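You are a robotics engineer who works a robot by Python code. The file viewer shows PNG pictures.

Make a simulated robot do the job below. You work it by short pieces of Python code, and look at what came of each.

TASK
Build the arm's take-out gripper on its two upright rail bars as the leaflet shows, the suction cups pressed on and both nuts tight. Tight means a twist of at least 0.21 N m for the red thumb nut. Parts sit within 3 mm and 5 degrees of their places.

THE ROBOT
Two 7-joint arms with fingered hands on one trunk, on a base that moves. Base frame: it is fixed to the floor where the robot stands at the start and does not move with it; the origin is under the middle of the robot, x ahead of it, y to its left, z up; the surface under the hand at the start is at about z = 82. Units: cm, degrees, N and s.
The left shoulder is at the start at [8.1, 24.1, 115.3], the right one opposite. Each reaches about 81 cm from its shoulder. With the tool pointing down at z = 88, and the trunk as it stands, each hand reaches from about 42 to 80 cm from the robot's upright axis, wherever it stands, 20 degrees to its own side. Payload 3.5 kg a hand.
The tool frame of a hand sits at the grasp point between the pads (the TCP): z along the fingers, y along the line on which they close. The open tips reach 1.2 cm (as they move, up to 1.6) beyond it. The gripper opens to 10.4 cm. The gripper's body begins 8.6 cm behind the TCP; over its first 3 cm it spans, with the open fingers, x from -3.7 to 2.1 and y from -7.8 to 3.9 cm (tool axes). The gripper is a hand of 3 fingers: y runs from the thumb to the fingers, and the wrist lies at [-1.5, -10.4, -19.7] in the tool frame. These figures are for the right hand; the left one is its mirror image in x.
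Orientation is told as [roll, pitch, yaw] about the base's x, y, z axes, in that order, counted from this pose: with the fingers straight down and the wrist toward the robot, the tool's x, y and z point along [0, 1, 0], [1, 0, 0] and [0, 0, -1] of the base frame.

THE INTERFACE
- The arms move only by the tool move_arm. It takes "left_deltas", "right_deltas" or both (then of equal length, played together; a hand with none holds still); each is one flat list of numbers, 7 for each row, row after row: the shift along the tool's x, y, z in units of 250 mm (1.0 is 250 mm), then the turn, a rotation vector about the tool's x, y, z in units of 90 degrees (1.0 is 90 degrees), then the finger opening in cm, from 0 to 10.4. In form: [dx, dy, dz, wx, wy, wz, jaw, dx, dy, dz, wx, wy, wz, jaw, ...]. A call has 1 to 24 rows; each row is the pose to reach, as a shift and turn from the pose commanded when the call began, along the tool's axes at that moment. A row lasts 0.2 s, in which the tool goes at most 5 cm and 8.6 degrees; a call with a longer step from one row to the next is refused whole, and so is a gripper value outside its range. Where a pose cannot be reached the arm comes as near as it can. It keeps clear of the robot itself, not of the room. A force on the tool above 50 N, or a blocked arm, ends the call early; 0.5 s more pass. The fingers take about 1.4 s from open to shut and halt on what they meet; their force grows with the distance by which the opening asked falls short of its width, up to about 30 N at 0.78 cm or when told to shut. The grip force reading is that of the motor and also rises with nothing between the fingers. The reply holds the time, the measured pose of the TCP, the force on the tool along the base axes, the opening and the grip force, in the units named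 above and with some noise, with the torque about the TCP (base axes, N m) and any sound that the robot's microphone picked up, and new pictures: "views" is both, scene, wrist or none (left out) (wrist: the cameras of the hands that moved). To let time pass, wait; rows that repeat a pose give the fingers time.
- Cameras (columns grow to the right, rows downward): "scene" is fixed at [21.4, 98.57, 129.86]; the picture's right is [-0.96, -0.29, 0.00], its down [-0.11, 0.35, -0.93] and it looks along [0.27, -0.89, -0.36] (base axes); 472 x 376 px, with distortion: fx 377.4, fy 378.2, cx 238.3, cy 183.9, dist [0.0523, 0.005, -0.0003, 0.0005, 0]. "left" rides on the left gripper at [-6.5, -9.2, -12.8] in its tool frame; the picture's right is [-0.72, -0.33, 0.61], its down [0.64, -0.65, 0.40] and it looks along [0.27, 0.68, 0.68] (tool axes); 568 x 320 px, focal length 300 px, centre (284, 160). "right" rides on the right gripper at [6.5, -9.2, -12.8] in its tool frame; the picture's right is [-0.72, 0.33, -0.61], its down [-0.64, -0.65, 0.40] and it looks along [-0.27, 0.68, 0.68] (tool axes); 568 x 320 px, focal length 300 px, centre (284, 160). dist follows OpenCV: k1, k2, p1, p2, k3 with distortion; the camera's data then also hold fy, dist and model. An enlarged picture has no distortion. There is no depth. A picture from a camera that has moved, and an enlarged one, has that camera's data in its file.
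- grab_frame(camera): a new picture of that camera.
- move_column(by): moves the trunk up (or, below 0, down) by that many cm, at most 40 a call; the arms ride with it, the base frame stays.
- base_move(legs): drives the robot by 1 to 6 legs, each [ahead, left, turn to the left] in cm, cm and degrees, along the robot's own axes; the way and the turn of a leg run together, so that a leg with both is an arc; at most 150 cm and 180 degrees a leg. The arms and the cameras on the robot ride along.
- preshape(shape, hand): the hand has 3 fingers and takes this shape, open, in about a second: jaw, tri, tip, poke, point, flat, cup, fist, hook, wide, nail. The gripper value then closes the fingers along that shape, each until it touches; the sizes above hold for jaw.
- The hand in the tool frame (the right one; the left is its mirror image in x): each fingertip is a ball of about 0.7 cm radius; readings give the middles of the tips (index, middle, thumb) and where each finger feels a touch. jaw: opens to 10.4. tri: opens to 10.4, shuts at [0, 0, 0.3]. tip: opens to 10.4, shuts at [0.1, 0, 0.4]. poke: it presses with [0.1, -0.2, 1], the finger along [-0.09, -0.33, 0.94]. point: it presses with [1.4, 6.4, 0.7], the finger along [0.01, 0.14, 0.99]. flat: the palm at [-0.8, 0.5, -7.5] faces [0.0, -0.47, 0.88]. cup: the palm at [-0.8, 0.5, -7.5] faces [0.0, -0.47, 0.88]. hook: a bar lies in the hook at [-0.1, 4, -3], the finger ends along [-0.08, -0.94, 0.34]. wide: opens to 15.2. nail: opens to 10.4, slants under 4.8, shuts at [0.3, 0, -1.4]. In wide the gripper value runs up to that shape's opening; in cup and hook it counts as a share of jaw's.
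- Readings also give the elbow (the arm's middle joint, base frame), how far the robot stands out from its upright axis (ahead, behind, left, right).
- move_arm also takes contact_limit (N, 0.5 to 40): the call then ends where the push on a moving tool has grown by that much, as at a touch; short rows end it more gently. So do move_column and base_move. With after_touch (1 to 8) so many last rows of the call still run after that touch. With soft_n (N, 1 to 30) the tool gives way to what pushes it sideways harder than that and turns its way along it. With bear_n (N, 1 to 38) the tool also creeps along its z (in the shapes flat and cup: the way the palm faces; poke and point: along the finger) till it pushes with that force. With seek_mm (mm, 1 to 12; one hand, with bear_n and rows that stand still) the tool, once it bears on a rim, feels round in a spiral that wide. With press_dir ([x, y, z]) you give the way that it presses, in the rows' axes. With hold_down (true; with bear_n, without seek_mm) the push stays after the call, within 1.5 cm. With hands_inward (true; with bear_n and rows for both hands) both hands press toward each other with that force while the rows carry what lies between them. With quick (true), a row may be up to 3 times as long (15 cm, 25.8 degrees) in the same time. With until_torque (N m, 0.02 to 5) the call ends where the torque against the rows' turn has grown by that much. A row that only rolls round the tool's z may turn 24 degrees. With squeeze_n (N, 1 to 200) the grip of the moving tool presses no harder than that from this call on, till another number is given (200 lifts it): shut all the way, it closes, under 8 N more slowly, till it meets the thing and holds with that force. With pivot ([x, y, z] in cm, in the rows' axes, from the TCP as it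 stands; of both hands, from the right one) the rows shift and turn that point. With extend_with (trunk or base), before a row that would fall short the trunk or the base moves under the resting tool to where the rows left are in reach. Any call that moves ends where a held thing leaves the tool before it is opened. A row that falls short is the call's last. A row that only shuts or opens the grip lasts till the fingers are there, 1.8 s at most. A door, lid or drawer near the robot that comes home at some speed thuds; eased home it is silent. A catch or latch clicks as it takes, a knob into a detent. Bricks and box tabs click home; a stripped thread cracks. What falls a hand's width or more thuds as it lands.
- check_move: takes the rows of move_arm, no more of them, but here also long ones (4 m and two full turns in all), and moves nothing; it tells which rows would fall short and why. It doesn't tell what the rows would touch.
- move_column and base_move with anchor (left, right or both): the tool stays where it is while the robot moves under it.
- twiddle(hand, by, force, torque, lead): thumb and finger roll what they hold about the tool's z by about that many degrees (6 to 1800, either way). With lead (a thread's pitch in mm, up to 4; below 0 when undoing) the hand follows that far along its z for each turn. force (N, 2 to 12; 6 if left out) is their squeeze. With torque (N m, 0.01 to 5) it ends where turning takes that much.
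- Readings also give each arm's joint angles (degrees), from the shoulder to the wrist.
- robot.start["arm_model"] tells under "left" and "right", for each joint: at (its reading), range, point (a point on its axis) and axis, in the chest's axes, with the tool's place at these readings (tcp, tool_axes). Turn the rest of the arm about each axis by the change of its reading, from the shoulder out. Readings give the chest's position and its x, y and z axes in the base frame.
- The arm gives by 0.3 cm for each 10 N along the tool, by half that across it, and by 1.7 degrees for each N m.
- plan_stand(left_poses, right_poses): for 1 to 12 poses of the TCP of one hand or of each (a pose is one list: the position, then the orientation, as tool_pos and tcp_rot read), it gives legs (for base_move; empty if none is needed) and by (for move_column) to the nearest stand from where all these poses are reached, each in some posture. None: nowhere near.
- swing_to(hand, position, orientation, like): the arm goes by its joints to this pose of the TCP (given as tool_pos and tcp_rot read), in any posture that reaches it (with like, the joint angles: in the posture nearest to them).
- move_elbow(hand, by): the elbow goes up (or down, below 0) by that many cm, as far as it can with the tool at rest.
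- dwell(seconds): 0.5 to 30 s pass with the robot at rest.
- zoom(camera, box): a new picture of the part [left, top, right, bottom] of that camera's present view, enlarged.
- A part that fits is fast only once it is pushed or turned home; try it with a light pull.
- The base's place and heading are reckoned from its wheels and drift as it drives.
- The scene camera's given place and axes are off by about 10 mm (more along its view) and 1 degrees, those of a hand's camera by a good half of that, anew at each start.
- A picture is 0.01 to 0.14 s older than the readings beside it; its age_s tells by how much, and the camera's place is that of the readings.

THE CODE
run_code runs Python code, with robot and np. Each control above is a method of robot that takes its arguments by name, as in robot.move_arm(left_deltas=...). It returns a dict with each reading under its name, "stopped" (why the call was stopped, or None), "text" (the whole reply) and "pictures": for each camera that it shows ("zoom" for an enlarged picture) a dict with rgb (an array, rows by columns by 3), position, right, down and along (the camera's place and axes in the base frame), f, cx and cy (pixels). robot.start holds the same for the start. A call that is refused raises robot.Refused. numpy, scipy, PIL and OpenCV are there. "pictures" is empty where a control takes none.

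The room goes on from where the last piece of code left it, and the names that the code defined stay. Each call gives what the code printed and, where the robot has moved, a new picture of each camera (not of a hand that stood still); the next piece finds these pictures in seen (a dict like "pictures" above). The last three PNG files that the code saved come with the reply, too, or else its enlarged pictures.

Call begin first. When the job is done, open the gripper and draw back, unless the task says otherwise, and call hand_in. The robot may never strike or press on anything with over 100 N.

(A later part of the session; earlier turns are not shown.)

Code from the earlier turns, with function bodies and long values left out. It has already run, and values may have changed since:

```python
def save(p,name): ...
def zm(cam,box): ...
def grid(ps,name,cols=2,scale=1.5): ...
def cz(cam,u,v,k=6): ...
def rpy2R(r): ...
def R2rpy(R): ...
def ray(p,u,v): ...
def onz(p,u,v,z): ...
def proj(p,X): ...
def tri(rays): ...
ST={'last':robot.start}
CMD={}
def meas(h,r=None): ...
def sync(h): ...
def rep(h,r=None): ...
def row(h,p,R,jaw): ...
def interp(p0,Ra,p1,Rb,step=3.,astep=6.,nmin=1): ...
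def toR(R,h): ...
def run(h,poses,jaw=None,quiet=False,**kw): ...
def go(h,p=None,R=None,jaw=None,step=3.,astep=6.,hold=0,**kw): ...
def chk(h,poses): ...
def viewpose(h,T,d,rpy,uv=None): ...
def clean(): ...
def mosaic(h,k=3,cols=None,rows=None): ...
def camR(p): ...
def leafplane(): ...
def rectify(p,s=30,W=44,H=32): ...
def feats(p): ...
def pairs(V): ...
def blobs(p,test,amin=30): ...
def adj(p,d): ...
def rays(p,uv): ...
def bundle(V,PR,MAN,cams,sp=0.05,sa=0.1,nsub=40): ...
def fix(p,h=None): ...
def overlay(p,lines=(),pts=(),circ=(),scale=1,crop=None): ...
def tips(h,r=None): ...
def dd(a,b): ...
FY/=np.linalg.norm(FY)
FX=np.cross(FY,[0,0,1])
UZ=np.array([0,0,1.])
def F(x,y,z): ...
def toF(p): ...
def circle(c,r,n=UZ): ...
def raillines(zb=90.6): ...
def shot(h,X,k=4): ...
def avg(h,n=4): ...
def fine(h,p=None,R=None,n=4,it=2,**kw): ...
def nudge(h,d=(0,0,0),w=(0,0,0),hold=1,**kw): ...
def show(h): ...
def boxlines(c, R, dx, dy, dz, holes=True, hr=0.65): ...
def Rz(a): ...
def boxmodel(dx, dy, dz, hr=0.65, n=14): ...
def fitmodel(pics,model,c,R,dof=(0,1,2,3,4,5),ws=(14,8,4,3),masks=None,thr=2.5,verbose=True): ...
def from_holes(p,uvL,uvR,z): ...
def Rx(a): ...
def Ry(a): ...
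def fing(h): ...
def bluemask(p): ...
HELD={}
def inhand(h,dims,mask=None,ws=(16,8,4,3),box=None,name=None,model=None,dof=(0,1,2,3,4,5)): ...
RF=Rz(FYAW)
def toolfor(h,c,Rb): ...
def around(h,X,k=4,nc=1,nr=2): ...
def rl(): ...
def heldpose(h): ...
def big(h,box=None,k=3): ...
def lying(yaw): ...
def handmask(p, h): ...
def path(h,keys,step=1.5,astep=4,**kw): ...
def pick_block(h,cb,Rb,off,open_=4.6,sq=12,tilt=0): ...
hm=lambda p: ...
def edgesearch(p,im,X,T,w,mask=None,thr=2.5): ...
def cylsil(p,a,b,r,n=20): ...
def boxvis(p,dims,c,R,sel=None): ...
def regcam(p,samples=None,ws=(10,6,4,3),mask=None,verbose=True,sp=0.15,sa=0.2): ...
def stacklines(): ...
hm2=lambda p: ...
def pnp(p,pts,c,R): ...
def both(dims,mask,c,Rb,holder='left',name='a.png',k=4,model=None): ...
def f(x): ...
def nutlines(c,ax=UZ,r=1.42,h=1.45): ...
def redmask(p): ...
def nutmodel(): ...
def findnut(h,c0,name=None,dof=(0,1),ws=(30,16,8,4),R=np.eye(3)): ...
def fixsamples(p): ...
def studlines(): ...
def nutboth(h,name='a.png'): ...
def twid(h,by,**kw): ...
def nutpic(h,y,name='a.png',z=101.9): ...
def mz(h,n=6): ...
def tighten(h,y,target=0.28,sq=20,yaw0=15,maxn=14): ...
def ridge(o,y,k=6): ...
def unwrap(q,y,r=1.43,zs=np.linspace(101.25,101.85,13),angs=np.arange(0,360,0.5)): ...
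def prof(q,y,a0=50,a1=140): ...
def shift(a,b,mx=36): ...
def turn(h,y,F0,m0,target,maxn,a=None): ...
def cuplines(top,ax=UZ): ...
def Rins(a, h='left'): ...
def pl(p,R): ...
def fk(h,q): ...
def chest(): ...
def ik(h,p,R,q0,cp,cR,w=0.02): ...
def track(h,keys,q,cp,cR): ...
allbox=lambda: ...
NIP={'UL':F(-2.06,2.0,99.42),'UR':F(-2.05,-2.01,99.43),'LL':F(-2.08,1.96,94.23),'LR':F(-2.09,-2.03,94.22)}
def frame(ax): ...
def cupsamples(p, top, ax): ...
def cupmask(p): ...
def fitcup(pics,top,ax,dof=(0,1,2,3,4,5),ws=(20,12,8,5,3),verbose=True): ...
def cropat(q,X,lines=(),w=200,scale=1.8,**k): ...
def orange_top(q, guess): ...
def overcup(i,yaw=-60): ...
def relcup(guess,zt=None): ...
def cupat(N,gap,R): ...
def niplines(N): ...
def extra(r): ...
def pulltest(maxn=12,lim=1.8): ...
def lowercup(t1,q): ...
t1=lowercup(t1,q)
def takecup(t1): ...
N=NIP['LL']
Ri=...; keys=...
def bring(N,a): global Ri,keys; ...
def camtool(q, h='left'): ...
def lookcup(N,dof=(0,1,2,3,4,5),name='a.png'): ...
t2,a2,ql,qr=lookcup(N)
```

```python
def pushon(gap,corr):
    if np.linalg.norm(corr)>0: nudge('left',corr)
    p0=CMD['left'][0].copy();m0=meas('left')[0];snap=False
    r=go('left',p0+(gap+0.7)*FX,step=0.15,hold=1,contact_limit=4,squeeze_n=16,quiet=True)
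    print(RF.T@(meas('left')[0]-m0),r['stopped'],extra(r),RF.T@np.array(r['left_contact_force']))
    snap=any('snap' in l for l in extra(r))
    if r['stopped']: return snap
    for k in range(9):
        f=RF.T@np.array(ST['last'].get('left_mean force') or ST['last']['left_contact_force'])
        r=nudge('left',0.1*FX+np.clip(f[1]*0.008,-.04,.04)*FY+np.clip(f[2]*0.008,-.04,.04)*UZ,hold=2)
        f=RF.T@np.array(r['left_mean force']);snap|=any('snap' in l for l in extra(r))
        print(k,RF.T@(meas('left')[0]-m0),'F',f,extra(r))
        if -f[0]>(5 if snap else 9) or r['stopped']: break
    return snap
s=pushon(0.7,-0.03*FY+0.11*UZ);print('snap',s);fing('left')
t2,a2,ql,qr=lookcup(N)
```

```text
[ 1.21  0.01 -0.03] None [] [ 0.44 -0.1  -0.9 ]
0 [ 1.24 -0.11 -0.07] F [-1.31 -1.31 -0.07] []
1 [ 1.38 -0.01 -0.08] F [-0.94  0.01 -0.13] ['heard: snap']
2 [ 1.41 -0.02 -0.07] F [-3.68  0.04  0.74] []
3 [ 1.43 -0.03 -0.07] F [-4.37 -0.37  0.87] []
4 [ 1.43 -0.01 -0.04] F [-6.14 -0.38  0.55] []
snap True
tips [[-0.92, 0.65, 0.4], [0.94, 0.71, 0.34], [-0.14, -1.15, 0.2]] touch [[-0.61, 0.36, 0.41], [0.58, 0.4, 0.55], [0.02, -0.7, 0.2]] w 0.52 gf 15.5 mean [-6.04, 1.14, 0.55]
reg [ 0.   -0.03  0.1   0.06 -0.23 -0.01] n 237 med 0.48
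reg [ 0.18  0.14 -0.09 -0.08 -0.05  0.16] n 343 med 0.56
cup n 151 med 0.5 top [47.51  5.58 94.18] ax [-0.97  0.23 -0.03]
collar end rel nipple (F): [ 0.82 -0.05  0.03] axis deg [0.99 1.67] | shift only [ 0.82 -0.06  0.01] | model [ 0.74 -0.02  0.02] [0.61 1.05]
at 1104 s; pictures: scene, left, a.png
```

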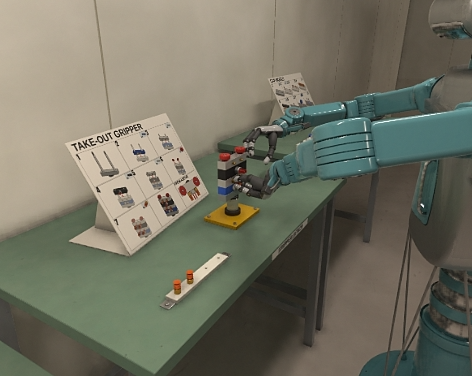

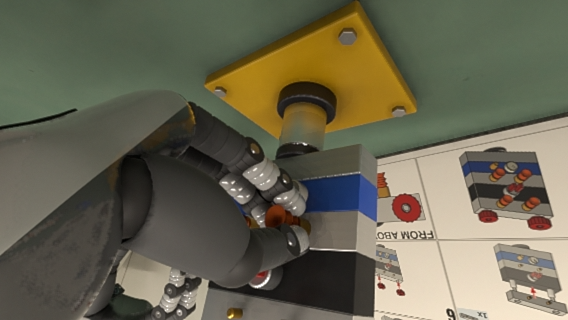

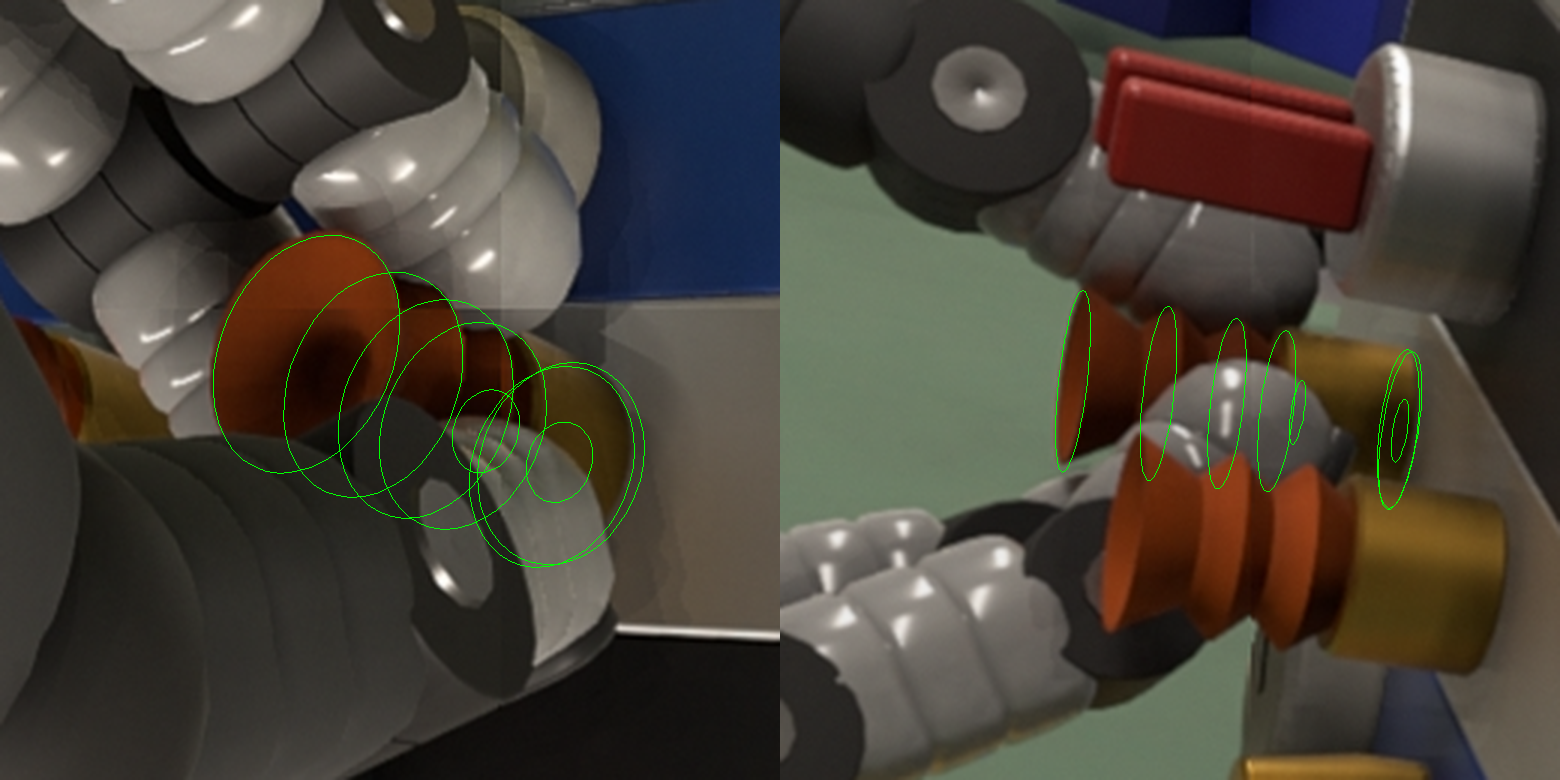

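```python
def letgo(N,jaw=1.7):
    nudge('left',0.06*FX)
    r=go('left',jaw=jaw,hold=2);fing('left');print(extra(r))
    sync('left')
    r=go('left',CMD['left'][0]-2.2*FX,Ri,step=0.4,contact_limit=3);print(extra(r))
    if not r['stopped']:
        r=go('left',N-7*FX,Ri,step=1.5,hold=1);print(extra(r))
    qr=regcam(around('right',F(-2,0,97),4,2,2))
    ql=regcam(around('left',N+0.3*FX,3,2,2))
    grid([ql,qr],'a.png',2,0.8);return ql,qr
f=pulltest(lim=1.6)
if f is not None and f[0]>1.6: ql,qr=letgo(N)
```

```text
0 [-0.01  0.01  0.01] F [-3.21 -0.93  0.22] []
1 [-0.01 -0.03  0.03] F [-2.26 -1.17  0.07] []
2 [-0.02 -0.03  0.05] F [-1.34 -1.51 -0.23] []
3 [-0.04 -0.02  0.04] F [ 0.68 -2.14  0.61] []
4 [-0.05 -0.09  0.1 ] F [ 2.71 -1.47  0.31] []
left pos [48.02, 5.62, 94.37] rot [90.3, 54.7, -103.8] F [-0.8, 1.4, 0.8] M [0.0, 0.0, 0.02] w 1.56 gf 0.0 stop None
tips [[-0.75, 1.23, 0.28], [0.81, 1.24, 0.42], [-0.18, -1.55, 0.25]] touch [[-0.48, 1.41, 1.08], None, None] w 1.56 gf 0.0 mean [-0.46, 0.16, 1.03]
[]
left pos [46.04, 6.12, 94.23] rot [89.7, 55.2, -104.2] F [-0.3, -0.6, 0.1] M [-0.03, 0.02, 0.02] w 1.68 gf 0.0 stop None
[]
left pos [42.6, 6.88, 94.17] rot [89.7, 55.2, -104.3] F [-0.2, 0.1, -0.3] M [0.0, 0.02, 0.02] w 1.68 gf 0.1 stop None
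[]
reg [ 0.25  0.15 -0.03 -0.03 -0.16  0.2 ] n 333 med 0.52
reg [-0.13 -0.01  0.   -0.12 -0.05 -0.02] n 265 med 0.49
at 1112 s; pictures: scene, left, a.png
```

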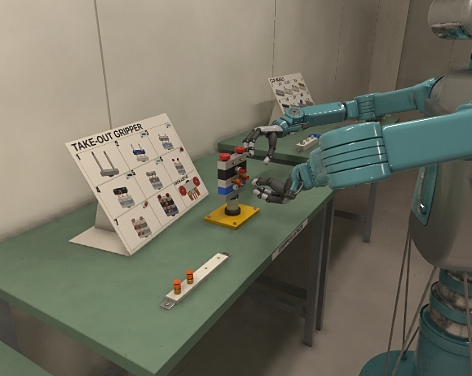

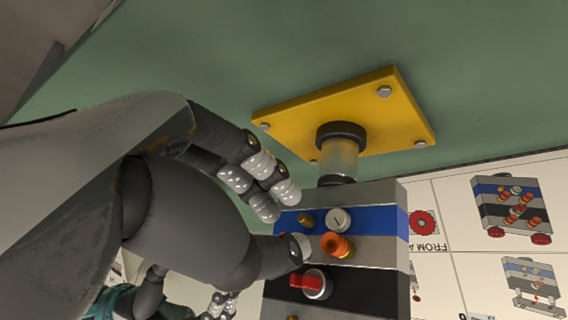

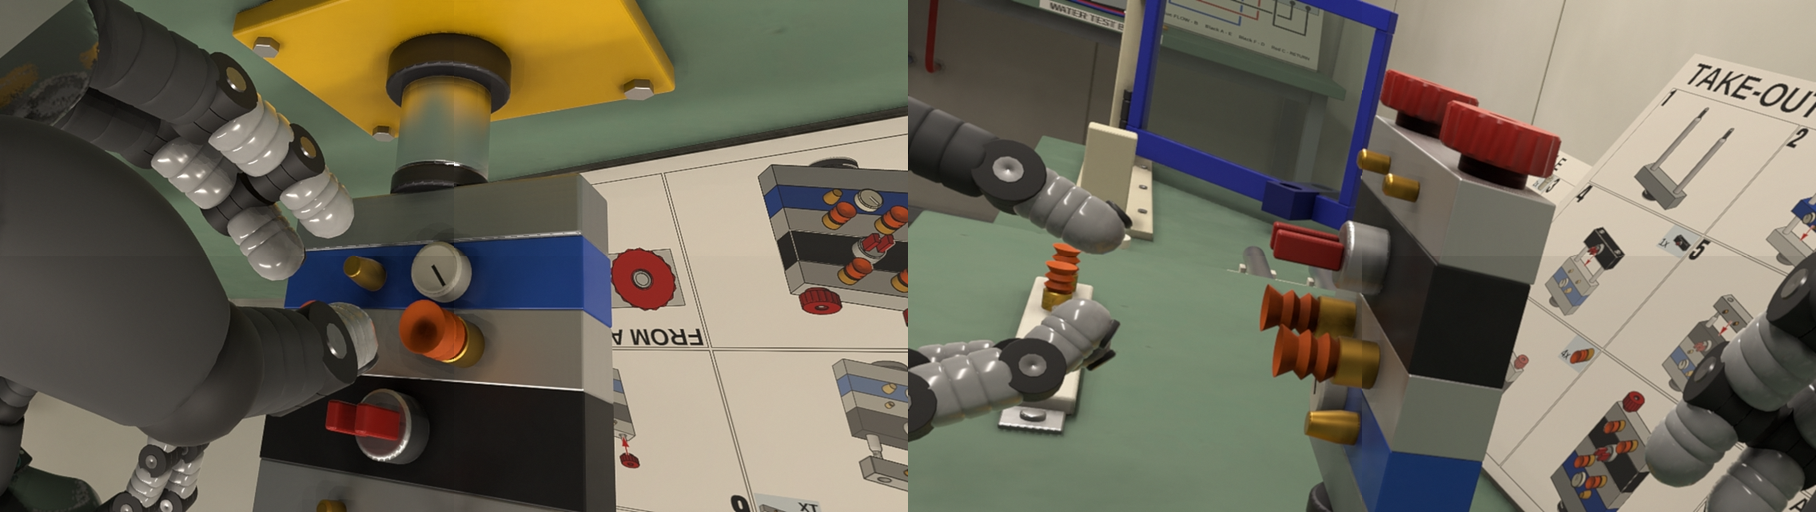

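```python
r=path('left',[keys[1],keys[0]],step=2.5,astep=6)
t1,q=overcup(2)
im=cropat(q,t1-[0,0,1.3],cuplines(t1),w=280,scale=1.5)
grid([im],'a.png',1,1)
```

```text
left pos [44.07, 21.88, 96.99] rot [-0.1, 0.3, -95.1] F [-0.7, 0.2, -0.4] M [0.04, -0.01, 0.01] w 1.68 gf 0.1 stop None
fine err [ 0.03 -0.14 -0.02] [-0.06 -0.5   0.  ] sd [0. 0. 0.] F [ 0.3  1.  -0.7]
cup n 106 med 0.55 top [49.31 37.74 85.46] ax [0. 0. 1.]
rel [ 0.1  -0.    2.18] cam tool [49.22 37.69 87.64] meas [49.27 37.72 87.64]
cup n 107 med 0.59 top [49.24 37.77 85.57] ax [0. 0. 1.]
rel free z [ 0.05 -0.07  2.07]
at 1121 s; pictures: scene, left, a.png
```

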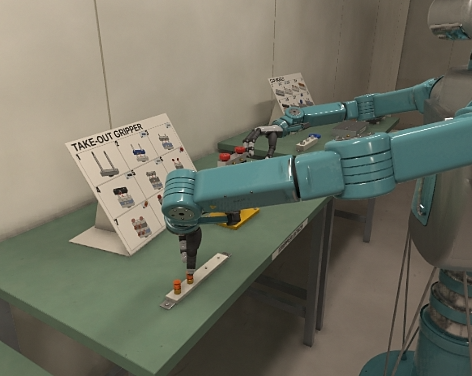

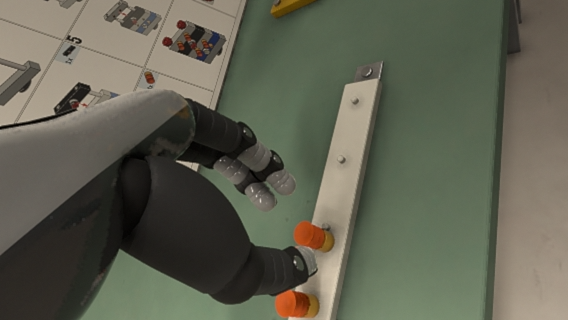

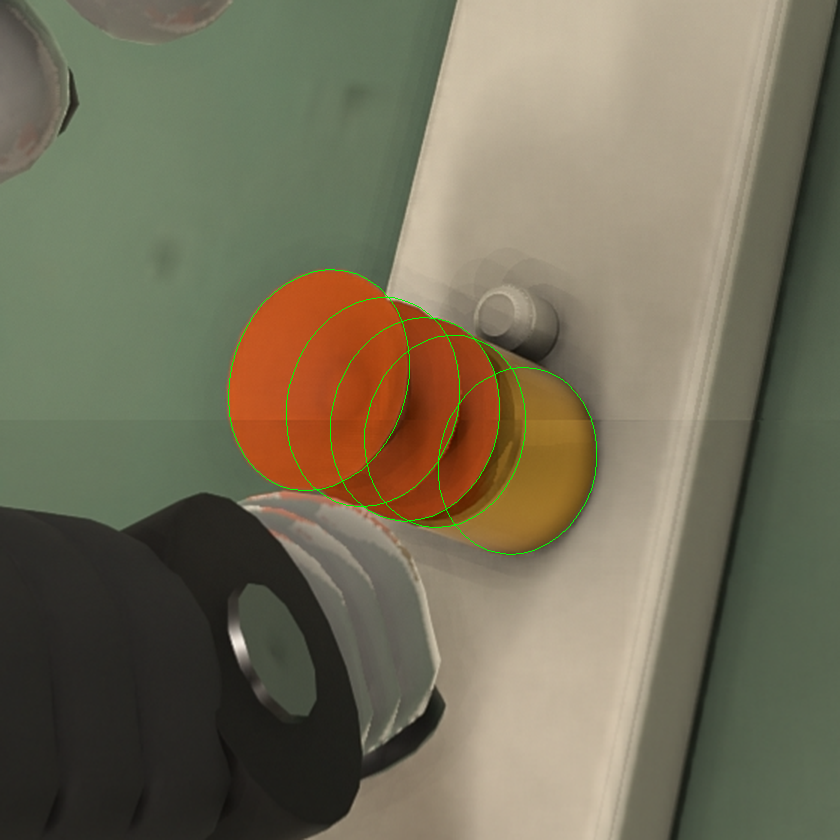

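```python
t1=lowercup(t1,q)
```

```text
left pos [49.27, 38.03, 84.9] rot [0.4, -0.4, -60.0] F [0.5, -0.6, -0.3] M [0.0, 0.02, -0.01] w 3.3 gf 0.1 stop None
rel [-0.02  0.16 -0.54] free [-0.05  0.13 -0.59] tips [[-0.95, 1.86, 0.39], [0.85, 1.86, 0.38], [0.0, -1.95, 0.24]]
at 1124 s; pictures: scene, left, a.png
```

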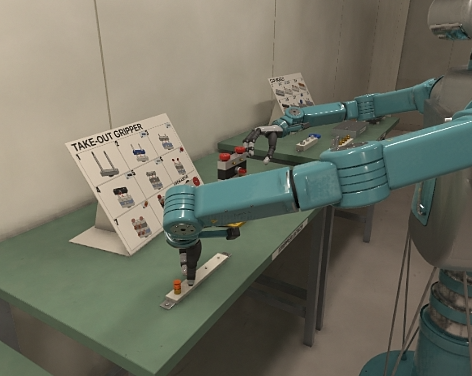

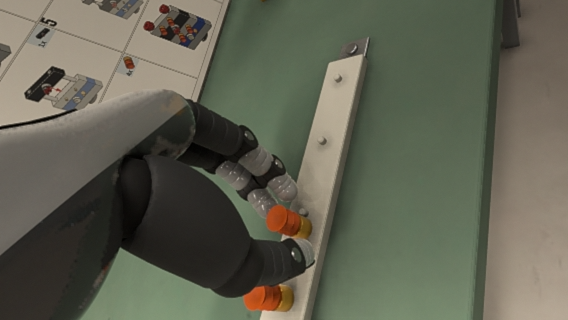

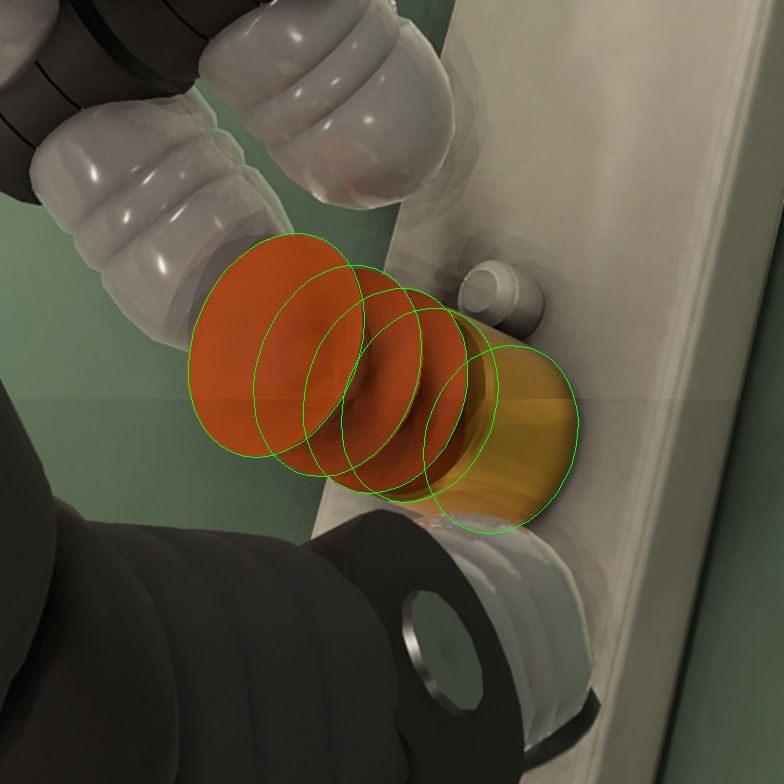

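```python
takecup(t1)
for nm,a in (('UL',-10),('UL',0),('UR',30),('UR',45)):
    N=NIP[nm]
    Ri=Rins(a);keys=[([44,22,97],rpy2R([0,0,-95])),(N-10*FX+4*FY+[0,0,2],Ri),(N-6*FX,Ri),(N-1*FX,Ri)]
    print(nm,a,chk('left',keys))
```

```text
tips [[-0.97, 1.13, 0.41], [0.9, 0.92, 0.54], [0.05, -1.18, 0.29]] touch [[-0.47, 0.55, 0.38], [0.5, 0.58, 0.4], [-0.15, -0.64, 0.33]] w 0.41 gf 4.1 mean [-0.16, 0.17, 0.33]
tips [[-0.88, 0.94, 0.33], [0.82, 0.81, 0.31], [-0.05, -1.08, 0.35]] touch [[-0.59, 0.65, 0.42], [0.44, 0.63, 0.4], [-0.11, -0.55, 0.36]] w 0.4 gf 8.2 mean [-0.11, 0.29, -0.07]
left pos [49.21, 37.83, 86.46] rot [0.4, -0.3, -60.0] F [-0.1, 0.1, -0.3] M [-0.02, 0.01, 0.01] w 0.4 gf 8.0 stop None
left pos [49.28, 37.9, 91.98] rot [0.4, -0.4, -60.0] F [-0.4, -0.8, -0.1] M [0.0, 0.02, 0.0] w 0.4 gf 9.0 stop None
tips [[-0.88, 0.94, 0.33], [0.82, 0.81, 0.31], [-0.05, -1.08, 0.35]] touch [[-0.55, 0.66, 0.39], [0.47, 0.59, 0.37], [-0.1, -0.57, 0.17]] w 0.4 gf 9.0 mean None
cup n 25 med 0.54 top [49.39 37.71 92.64] ax [-0.01 -0.02  1.  ]
(array([ 0.19,  0.25, -0.7 ]), array([-0.02,  0.01, -1.  ]))
UL -10 every row is in reach
left fingertips at the last pose, as now bent (base frame): [[48.3, 4.2, 98.7], [48.5, 4.7, 100.4], [48.8, 6.4, 99.2]]
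UL 0 every row is in reach
left fingertips at the last pose, as now bent (base frame): [[48.4, 4.3, 98.5], [48.4, 4.5, 100.2], [48.8, 6.4, 99.4]]
UR 30 every row is in reach
left fingertips at the last pose, as now bent (base frame): [[47.5, 1.0, 98.2], [47.4, 0.3, 99.7], [47.8, 2.4, 100.0]]
UR 45 every row is in reach
left fingertips at the last pose, as now bent (base frame): [[47.6, 1.3, 98.1], [47.4, 0.3, 99.4], [47.7, 2.2, 100.2]]
at 1130 s; pictures: scene, left, a.png
```

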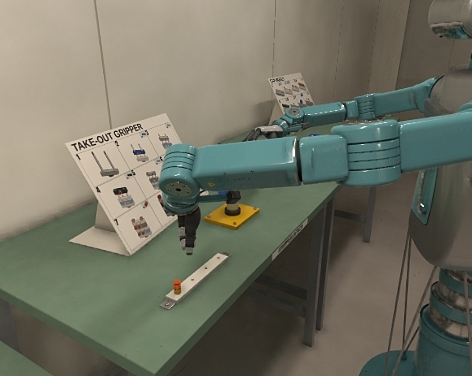

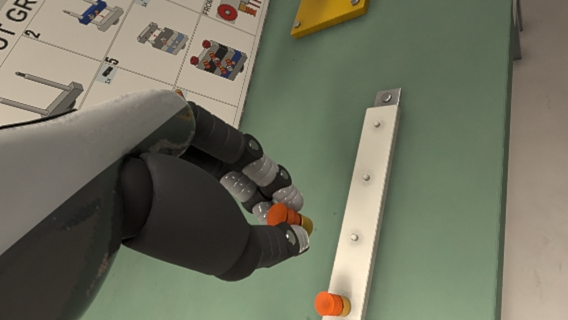

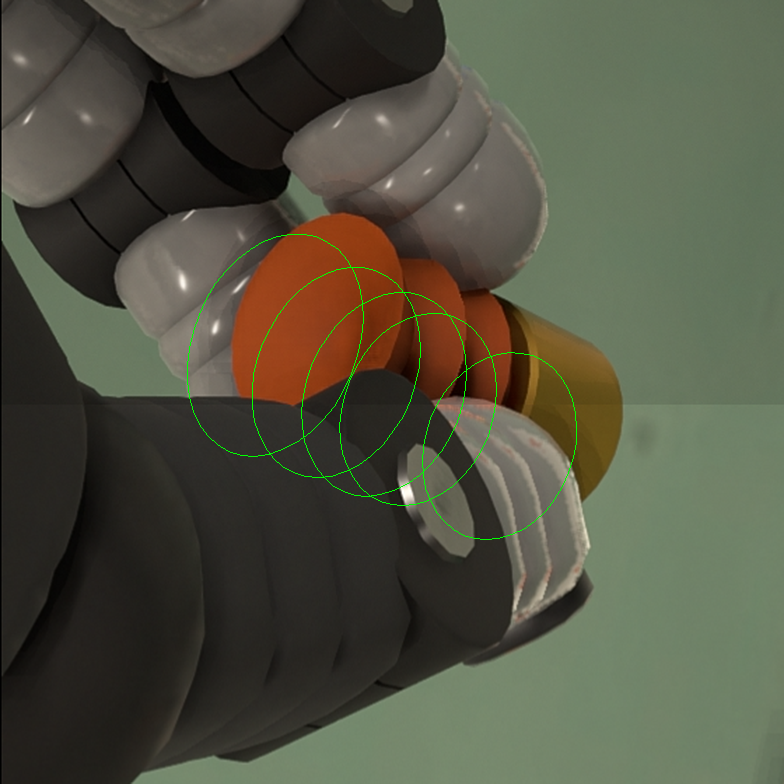

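```python
def heldfit(z=-0.57):
    t,R=meas('left')
    q=around('left',t+R@[0,0.12,z+1.3],6,1,2)
    t,R=q['tool'];g=t+R@[0,0.15,z]
    t2,ax2=fitcup([q],g,-R[:,2],dof=(0,1),ws=(30,20,12),verbose=False)
    t2,ax2=fitcup([q],t2,ax2,dof=(0,1,3,4),ws=(8,5,3))
    HELD['cup']=(R.T@(t2-t),R.T@ax2);print(HELD['cup'])
    grid([cropat(q,t2-[0,0,1.3],cuplines(t2,ax2),w=280,scale=1.4)],'a.png',1,1)
heldfit()
```

```text
cup n 67 med 0.09 top [49.15 37.56 92.51] ax [ 0.03 -0.03  1.  ]
(array([-0.09,  0.26, -0.57]), array([ 0.02,  0.05, -1.  ]))
at 1130 s; pictures: a.png
```

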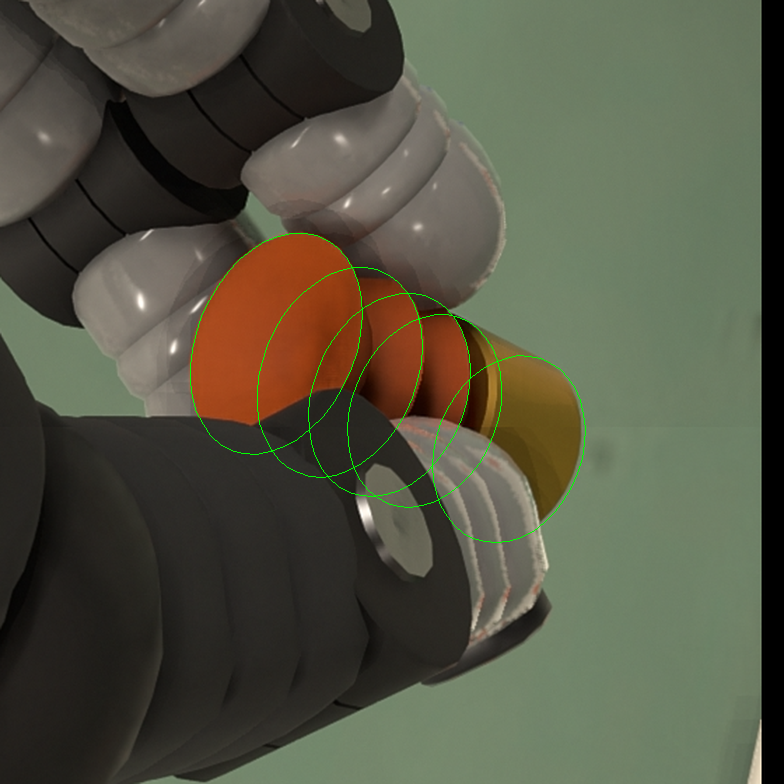

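```python
N=NIP['UL']
go('left',[46,28,97],rpy2R([0,0,-80]),step=2.5,quiet=True)
t2,a2,ql,qr=bring(N,-10)
grid([ql,qr],'b.png',2,0.8)
```

```text
left pos [40.49, 11.5, 101.43] rot [90.1, -9.8, -104.1] F [-0.7, -0.7, 0.0] M [-0.03, 0.03, -0.02] w 0.4 gf 8.1 stop None
left pos [46.58, 5.98, 99.54] rot [90.1, -9.9, -104.1] F [-0.2, -0.7, -0.9] M [0.01, 0.0, 0.02] w 0.4 gf 7.4 stop None
tips [[-0.9, 0.93, 0.45], [0.93, 0.81, 0.39], [-0.05, -1.08, 0.35]] touch [[-0.43, 0.75, 0.46], [0.56, 0.51, 0.43], [-0.01, -0.61, 0.33]] w 0.4 gf 7.4 mean None
reg [ 0.02 -0.04  0.32  0.07  0.27 -0.03] n 355 med 0.71
reg [ 0.27  0.13 -0.08 -0.1  -0.14  0.15] n 359 med 0.55
cup n 102 med 0.3 top [46.1   5.55 99.53] ax [-0.98  0.18  0.04]
collar end rel nipple (F): [-0.57 -0.35  0.01] axis deg [ 3.63 -2.11] | shift only [-0.58 -0.37  0.03] | model [-0.62 -0.32 -0.05] [ 2.61 -1.53]
at 1139 s; pictures: scene, left, a.png, b.png
```

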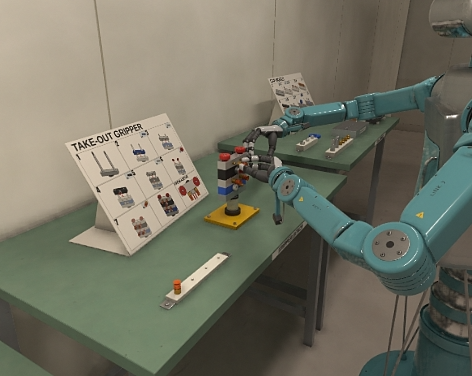

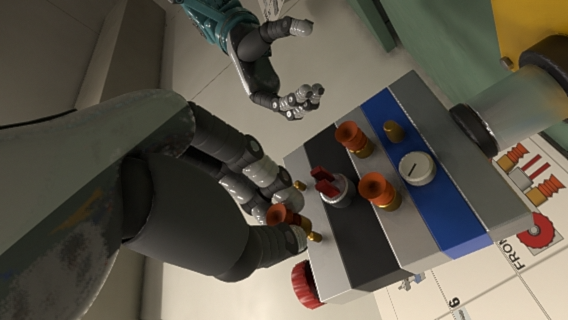

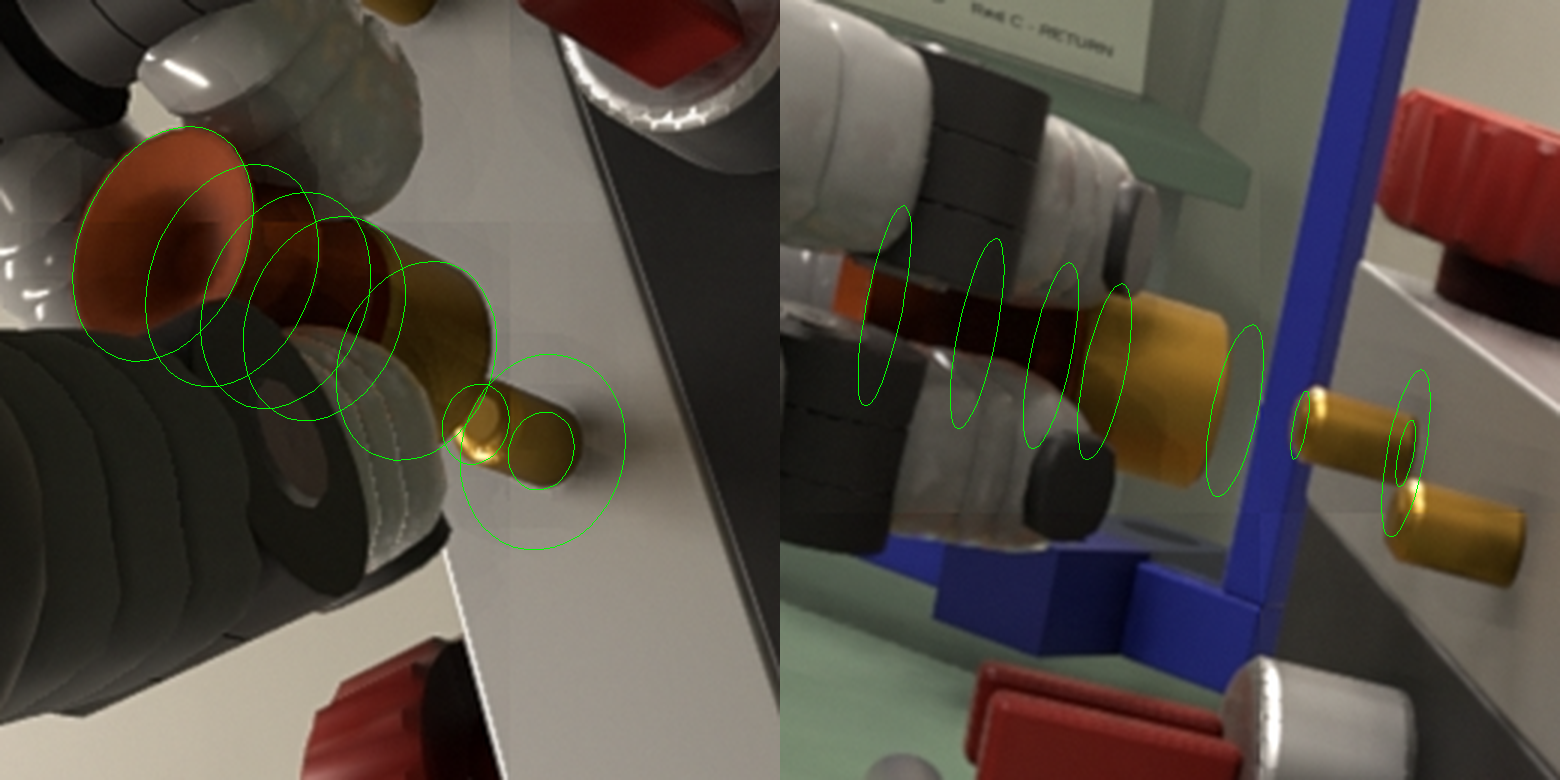

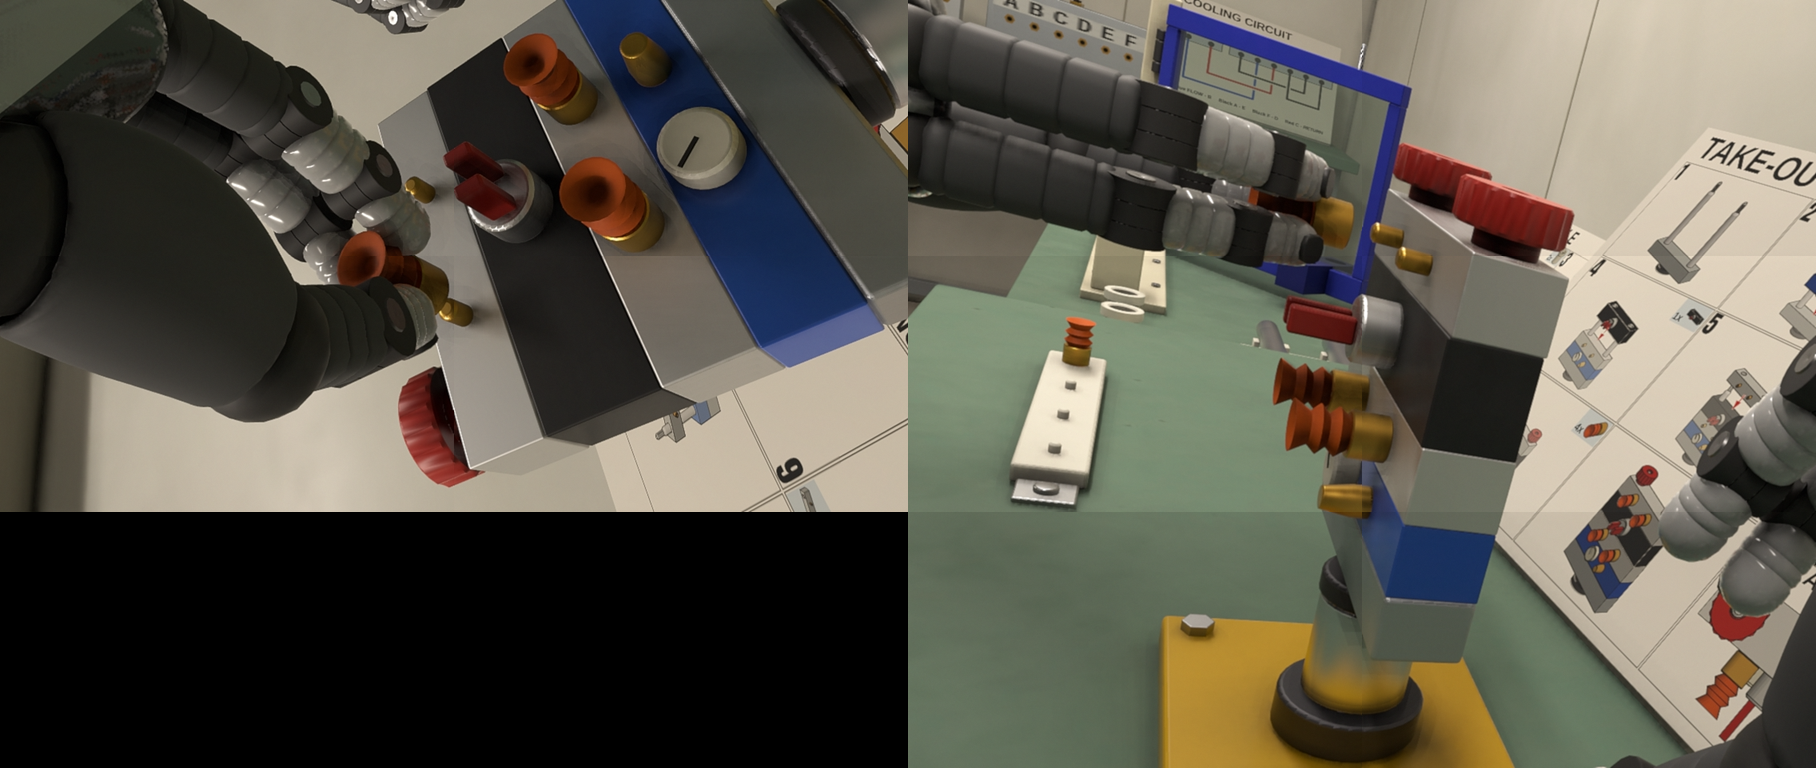

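```python
def refit(N,t2,a2,ql,qr,ws=(14,10,6,4,3),dof=(0,1,2,3,4,5)):
    t3,a3=fitcup([ql,qr],t2,a2,dof=dof,ws=ws)
    e=t3-2.6*a3
    print('collar end rel nipple (F):',RF.T@(e-N),'axis deg',np.degrees(RF.T@(-a3))[1:])
    L=cuplines(t3,a3)+niplines(N)
    grid([cropat(ql,N-FX,L,w=130,scale=3),cropat(qr,N-FX,L,w=130,scale=3)],'a.png',2,1)
    return t3,a3
ry=(t2-ql['position']);ry/=np.linalg.norm(ry)
t3,a3=refit(N,t2-0.3*ry,a2,ql,qr)
```

```text
cup n 115 med 0.28 top [45.94  5.73 99.41] ax [-0.98  0.19  0.02]
collar end rel nipple (F): [-0.77 -0.24 -0.07] axis deg [ 2.99 -1.3 ]
at 1139 s; pictures: a.png
```

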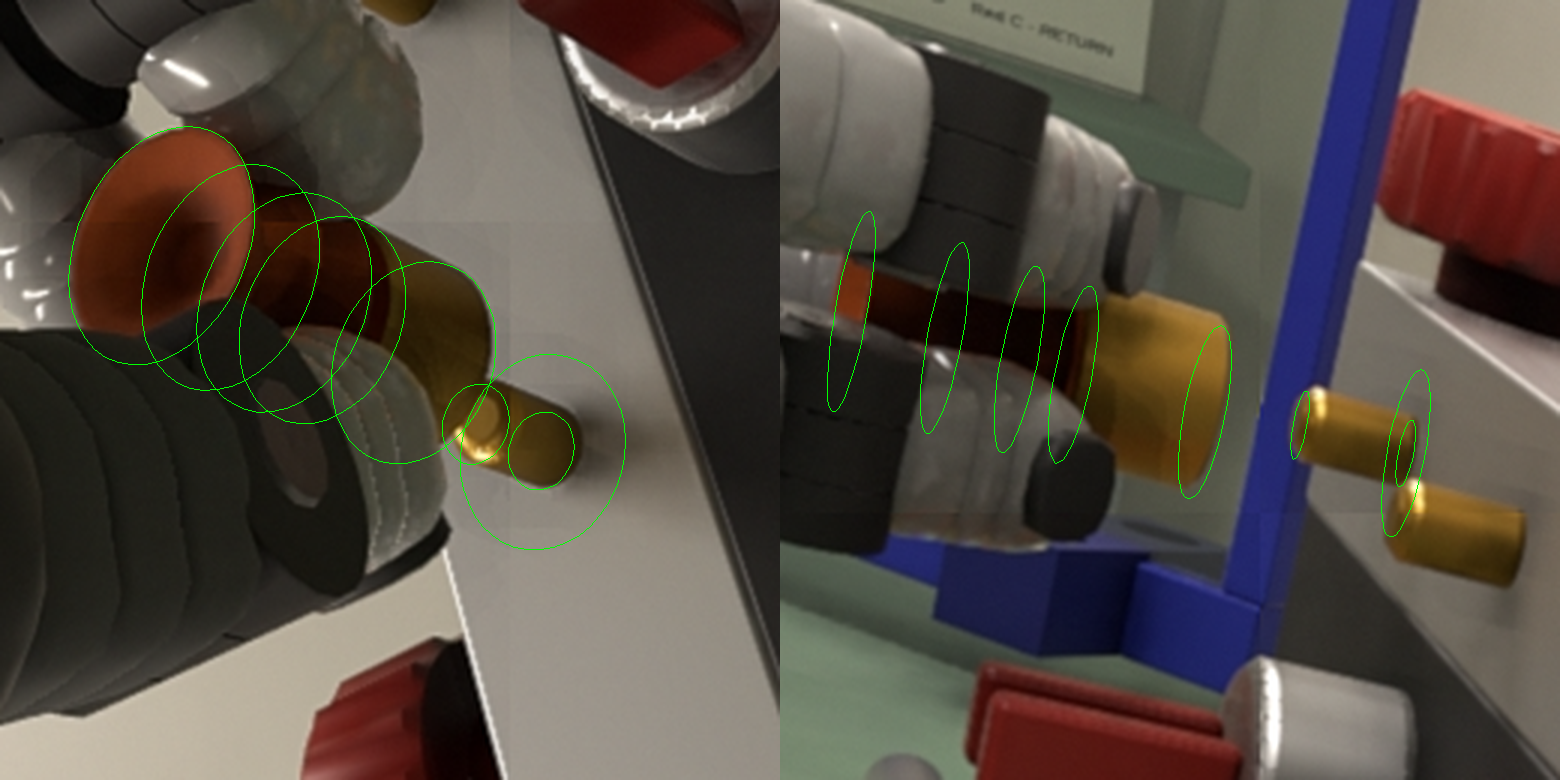

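```python
nudge('left',0.29*FY+0.35*FX,w=(0,0,-2.2));Ri=CMD['left'][1]
HELD['cup']=(np.array([-0.13,0.2,-0.66]),HELD['cup'][1])
t2,a2,ql,qr=lookcup(N)
t3,a3=refit(N,t2,a2,ql,qr)
```

```text
reg [0.16 0.05 0.44 0.09 0.33 0.08] n 357 med 0.52
reg [ 0.25  0.14 -0.08 -0.09 -0.09  0.19] n 362 med 0.56
cup n 107 med 0.48 top [46.39  6.01 99.4 ] ax [-0.97  0.24  0.02]
collar end rel nipple (F): [-0.4   0.01 -0.07] axis deg [ 0.22 -1.06] | shift only [-0.4   0.02 -0.08] | model [-0.3  -0.03 -0.08] [ 0.55 -1.38]
cup n 113 med 0.37 top [46.37  5.99 99.38] ax [-0.97  0.23  0.02]
collar end rel nipple (F): [-0.41  0.03 -0.09] axis deg [ 0.86 -1.17]
at 1140 s; pictures: scene, left, a.png
```

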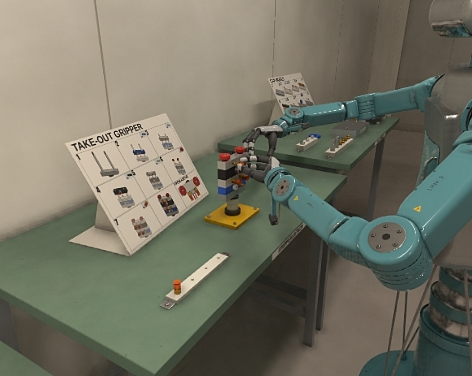

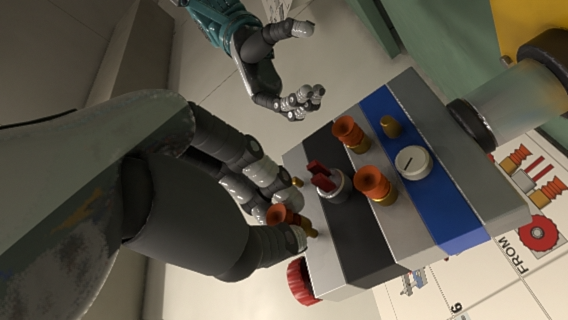

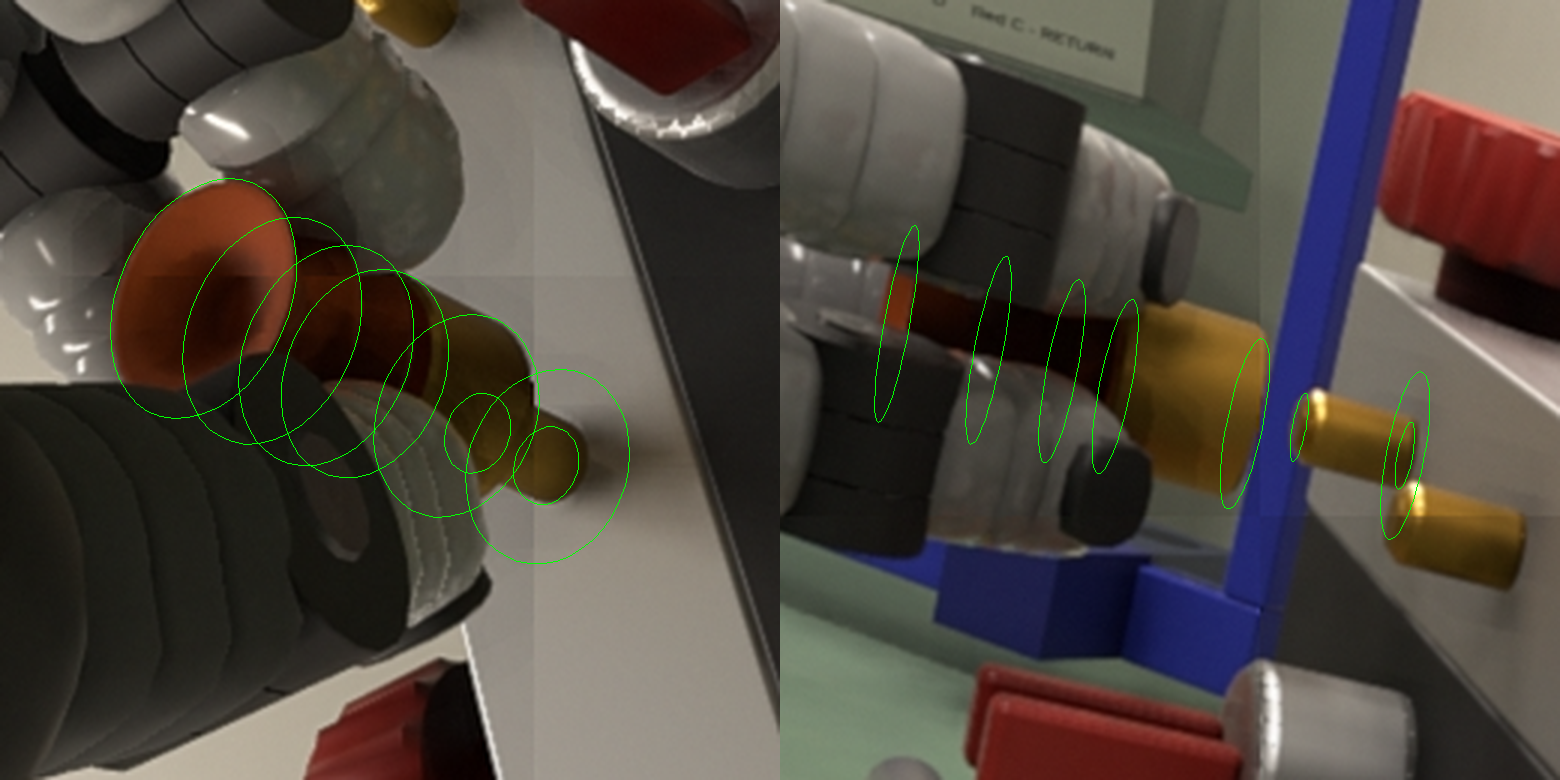

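```python
s=pushon(0.4,np.zeros(3));print('snap',s);fing('left')
t2,a2,ql,qr=lookcup(N)
```

```text
[ 1.05  0.02 -0.12] None [] [-0.27  0.24  0.8 ]
0 [1.21 0.09 0.08] F [0.13 0.05 0.12] []
1 [1.21 0.13 0.05] F [-0.87 -0.21 -0.16] []
2 [1.23 0.1  0.08] F [-3.23 -0.32 -0.11] ['heard: snap']
3 [1.27 0.12 0.04] F [-4.61  0.19  0.  ] []
4 [ 1.3   0.16 -0.1 ] F [-4.81  1.02 -0.27] []
5 [ 1.32  0.15 -0.1 ] F [-7.26  2.06 -0.42] []
snap True
tips [[-0.94, 0.85, 0.41], [0.88, 0.71, 0.44], [-0.03, -0.99, 0.29]] touch [[-0.67, 0.69, 0.3], [0.48, 0.49, 0.62], [-0.03, -0.6, 0.29]] w 0.41 gf 15.6 mean [-6.53, 3.78, -0.42]
reg [ 0.24 -0.01  0.18 -0.07  0.16  0.03] n 335 med 0.65
reg [ 0.18  0.14 -0.13  0.04 -0.14  0.12] n 348 med 0.55
cup n 97 med 0.19 top [47.73  5.56 99.48] ax [-0.97  0.24  0.01]
collar end rel nipple (F): [ 1.02 -0.1   0.02] axis deg [ 0.06 -0.85] | shift only [ 1.02 -0.09  0.02] | model [ 1.04 -0.02 -0.06] [ 0.39 -1.22]
at 1147 s; pictures: scene, left, a.png
```

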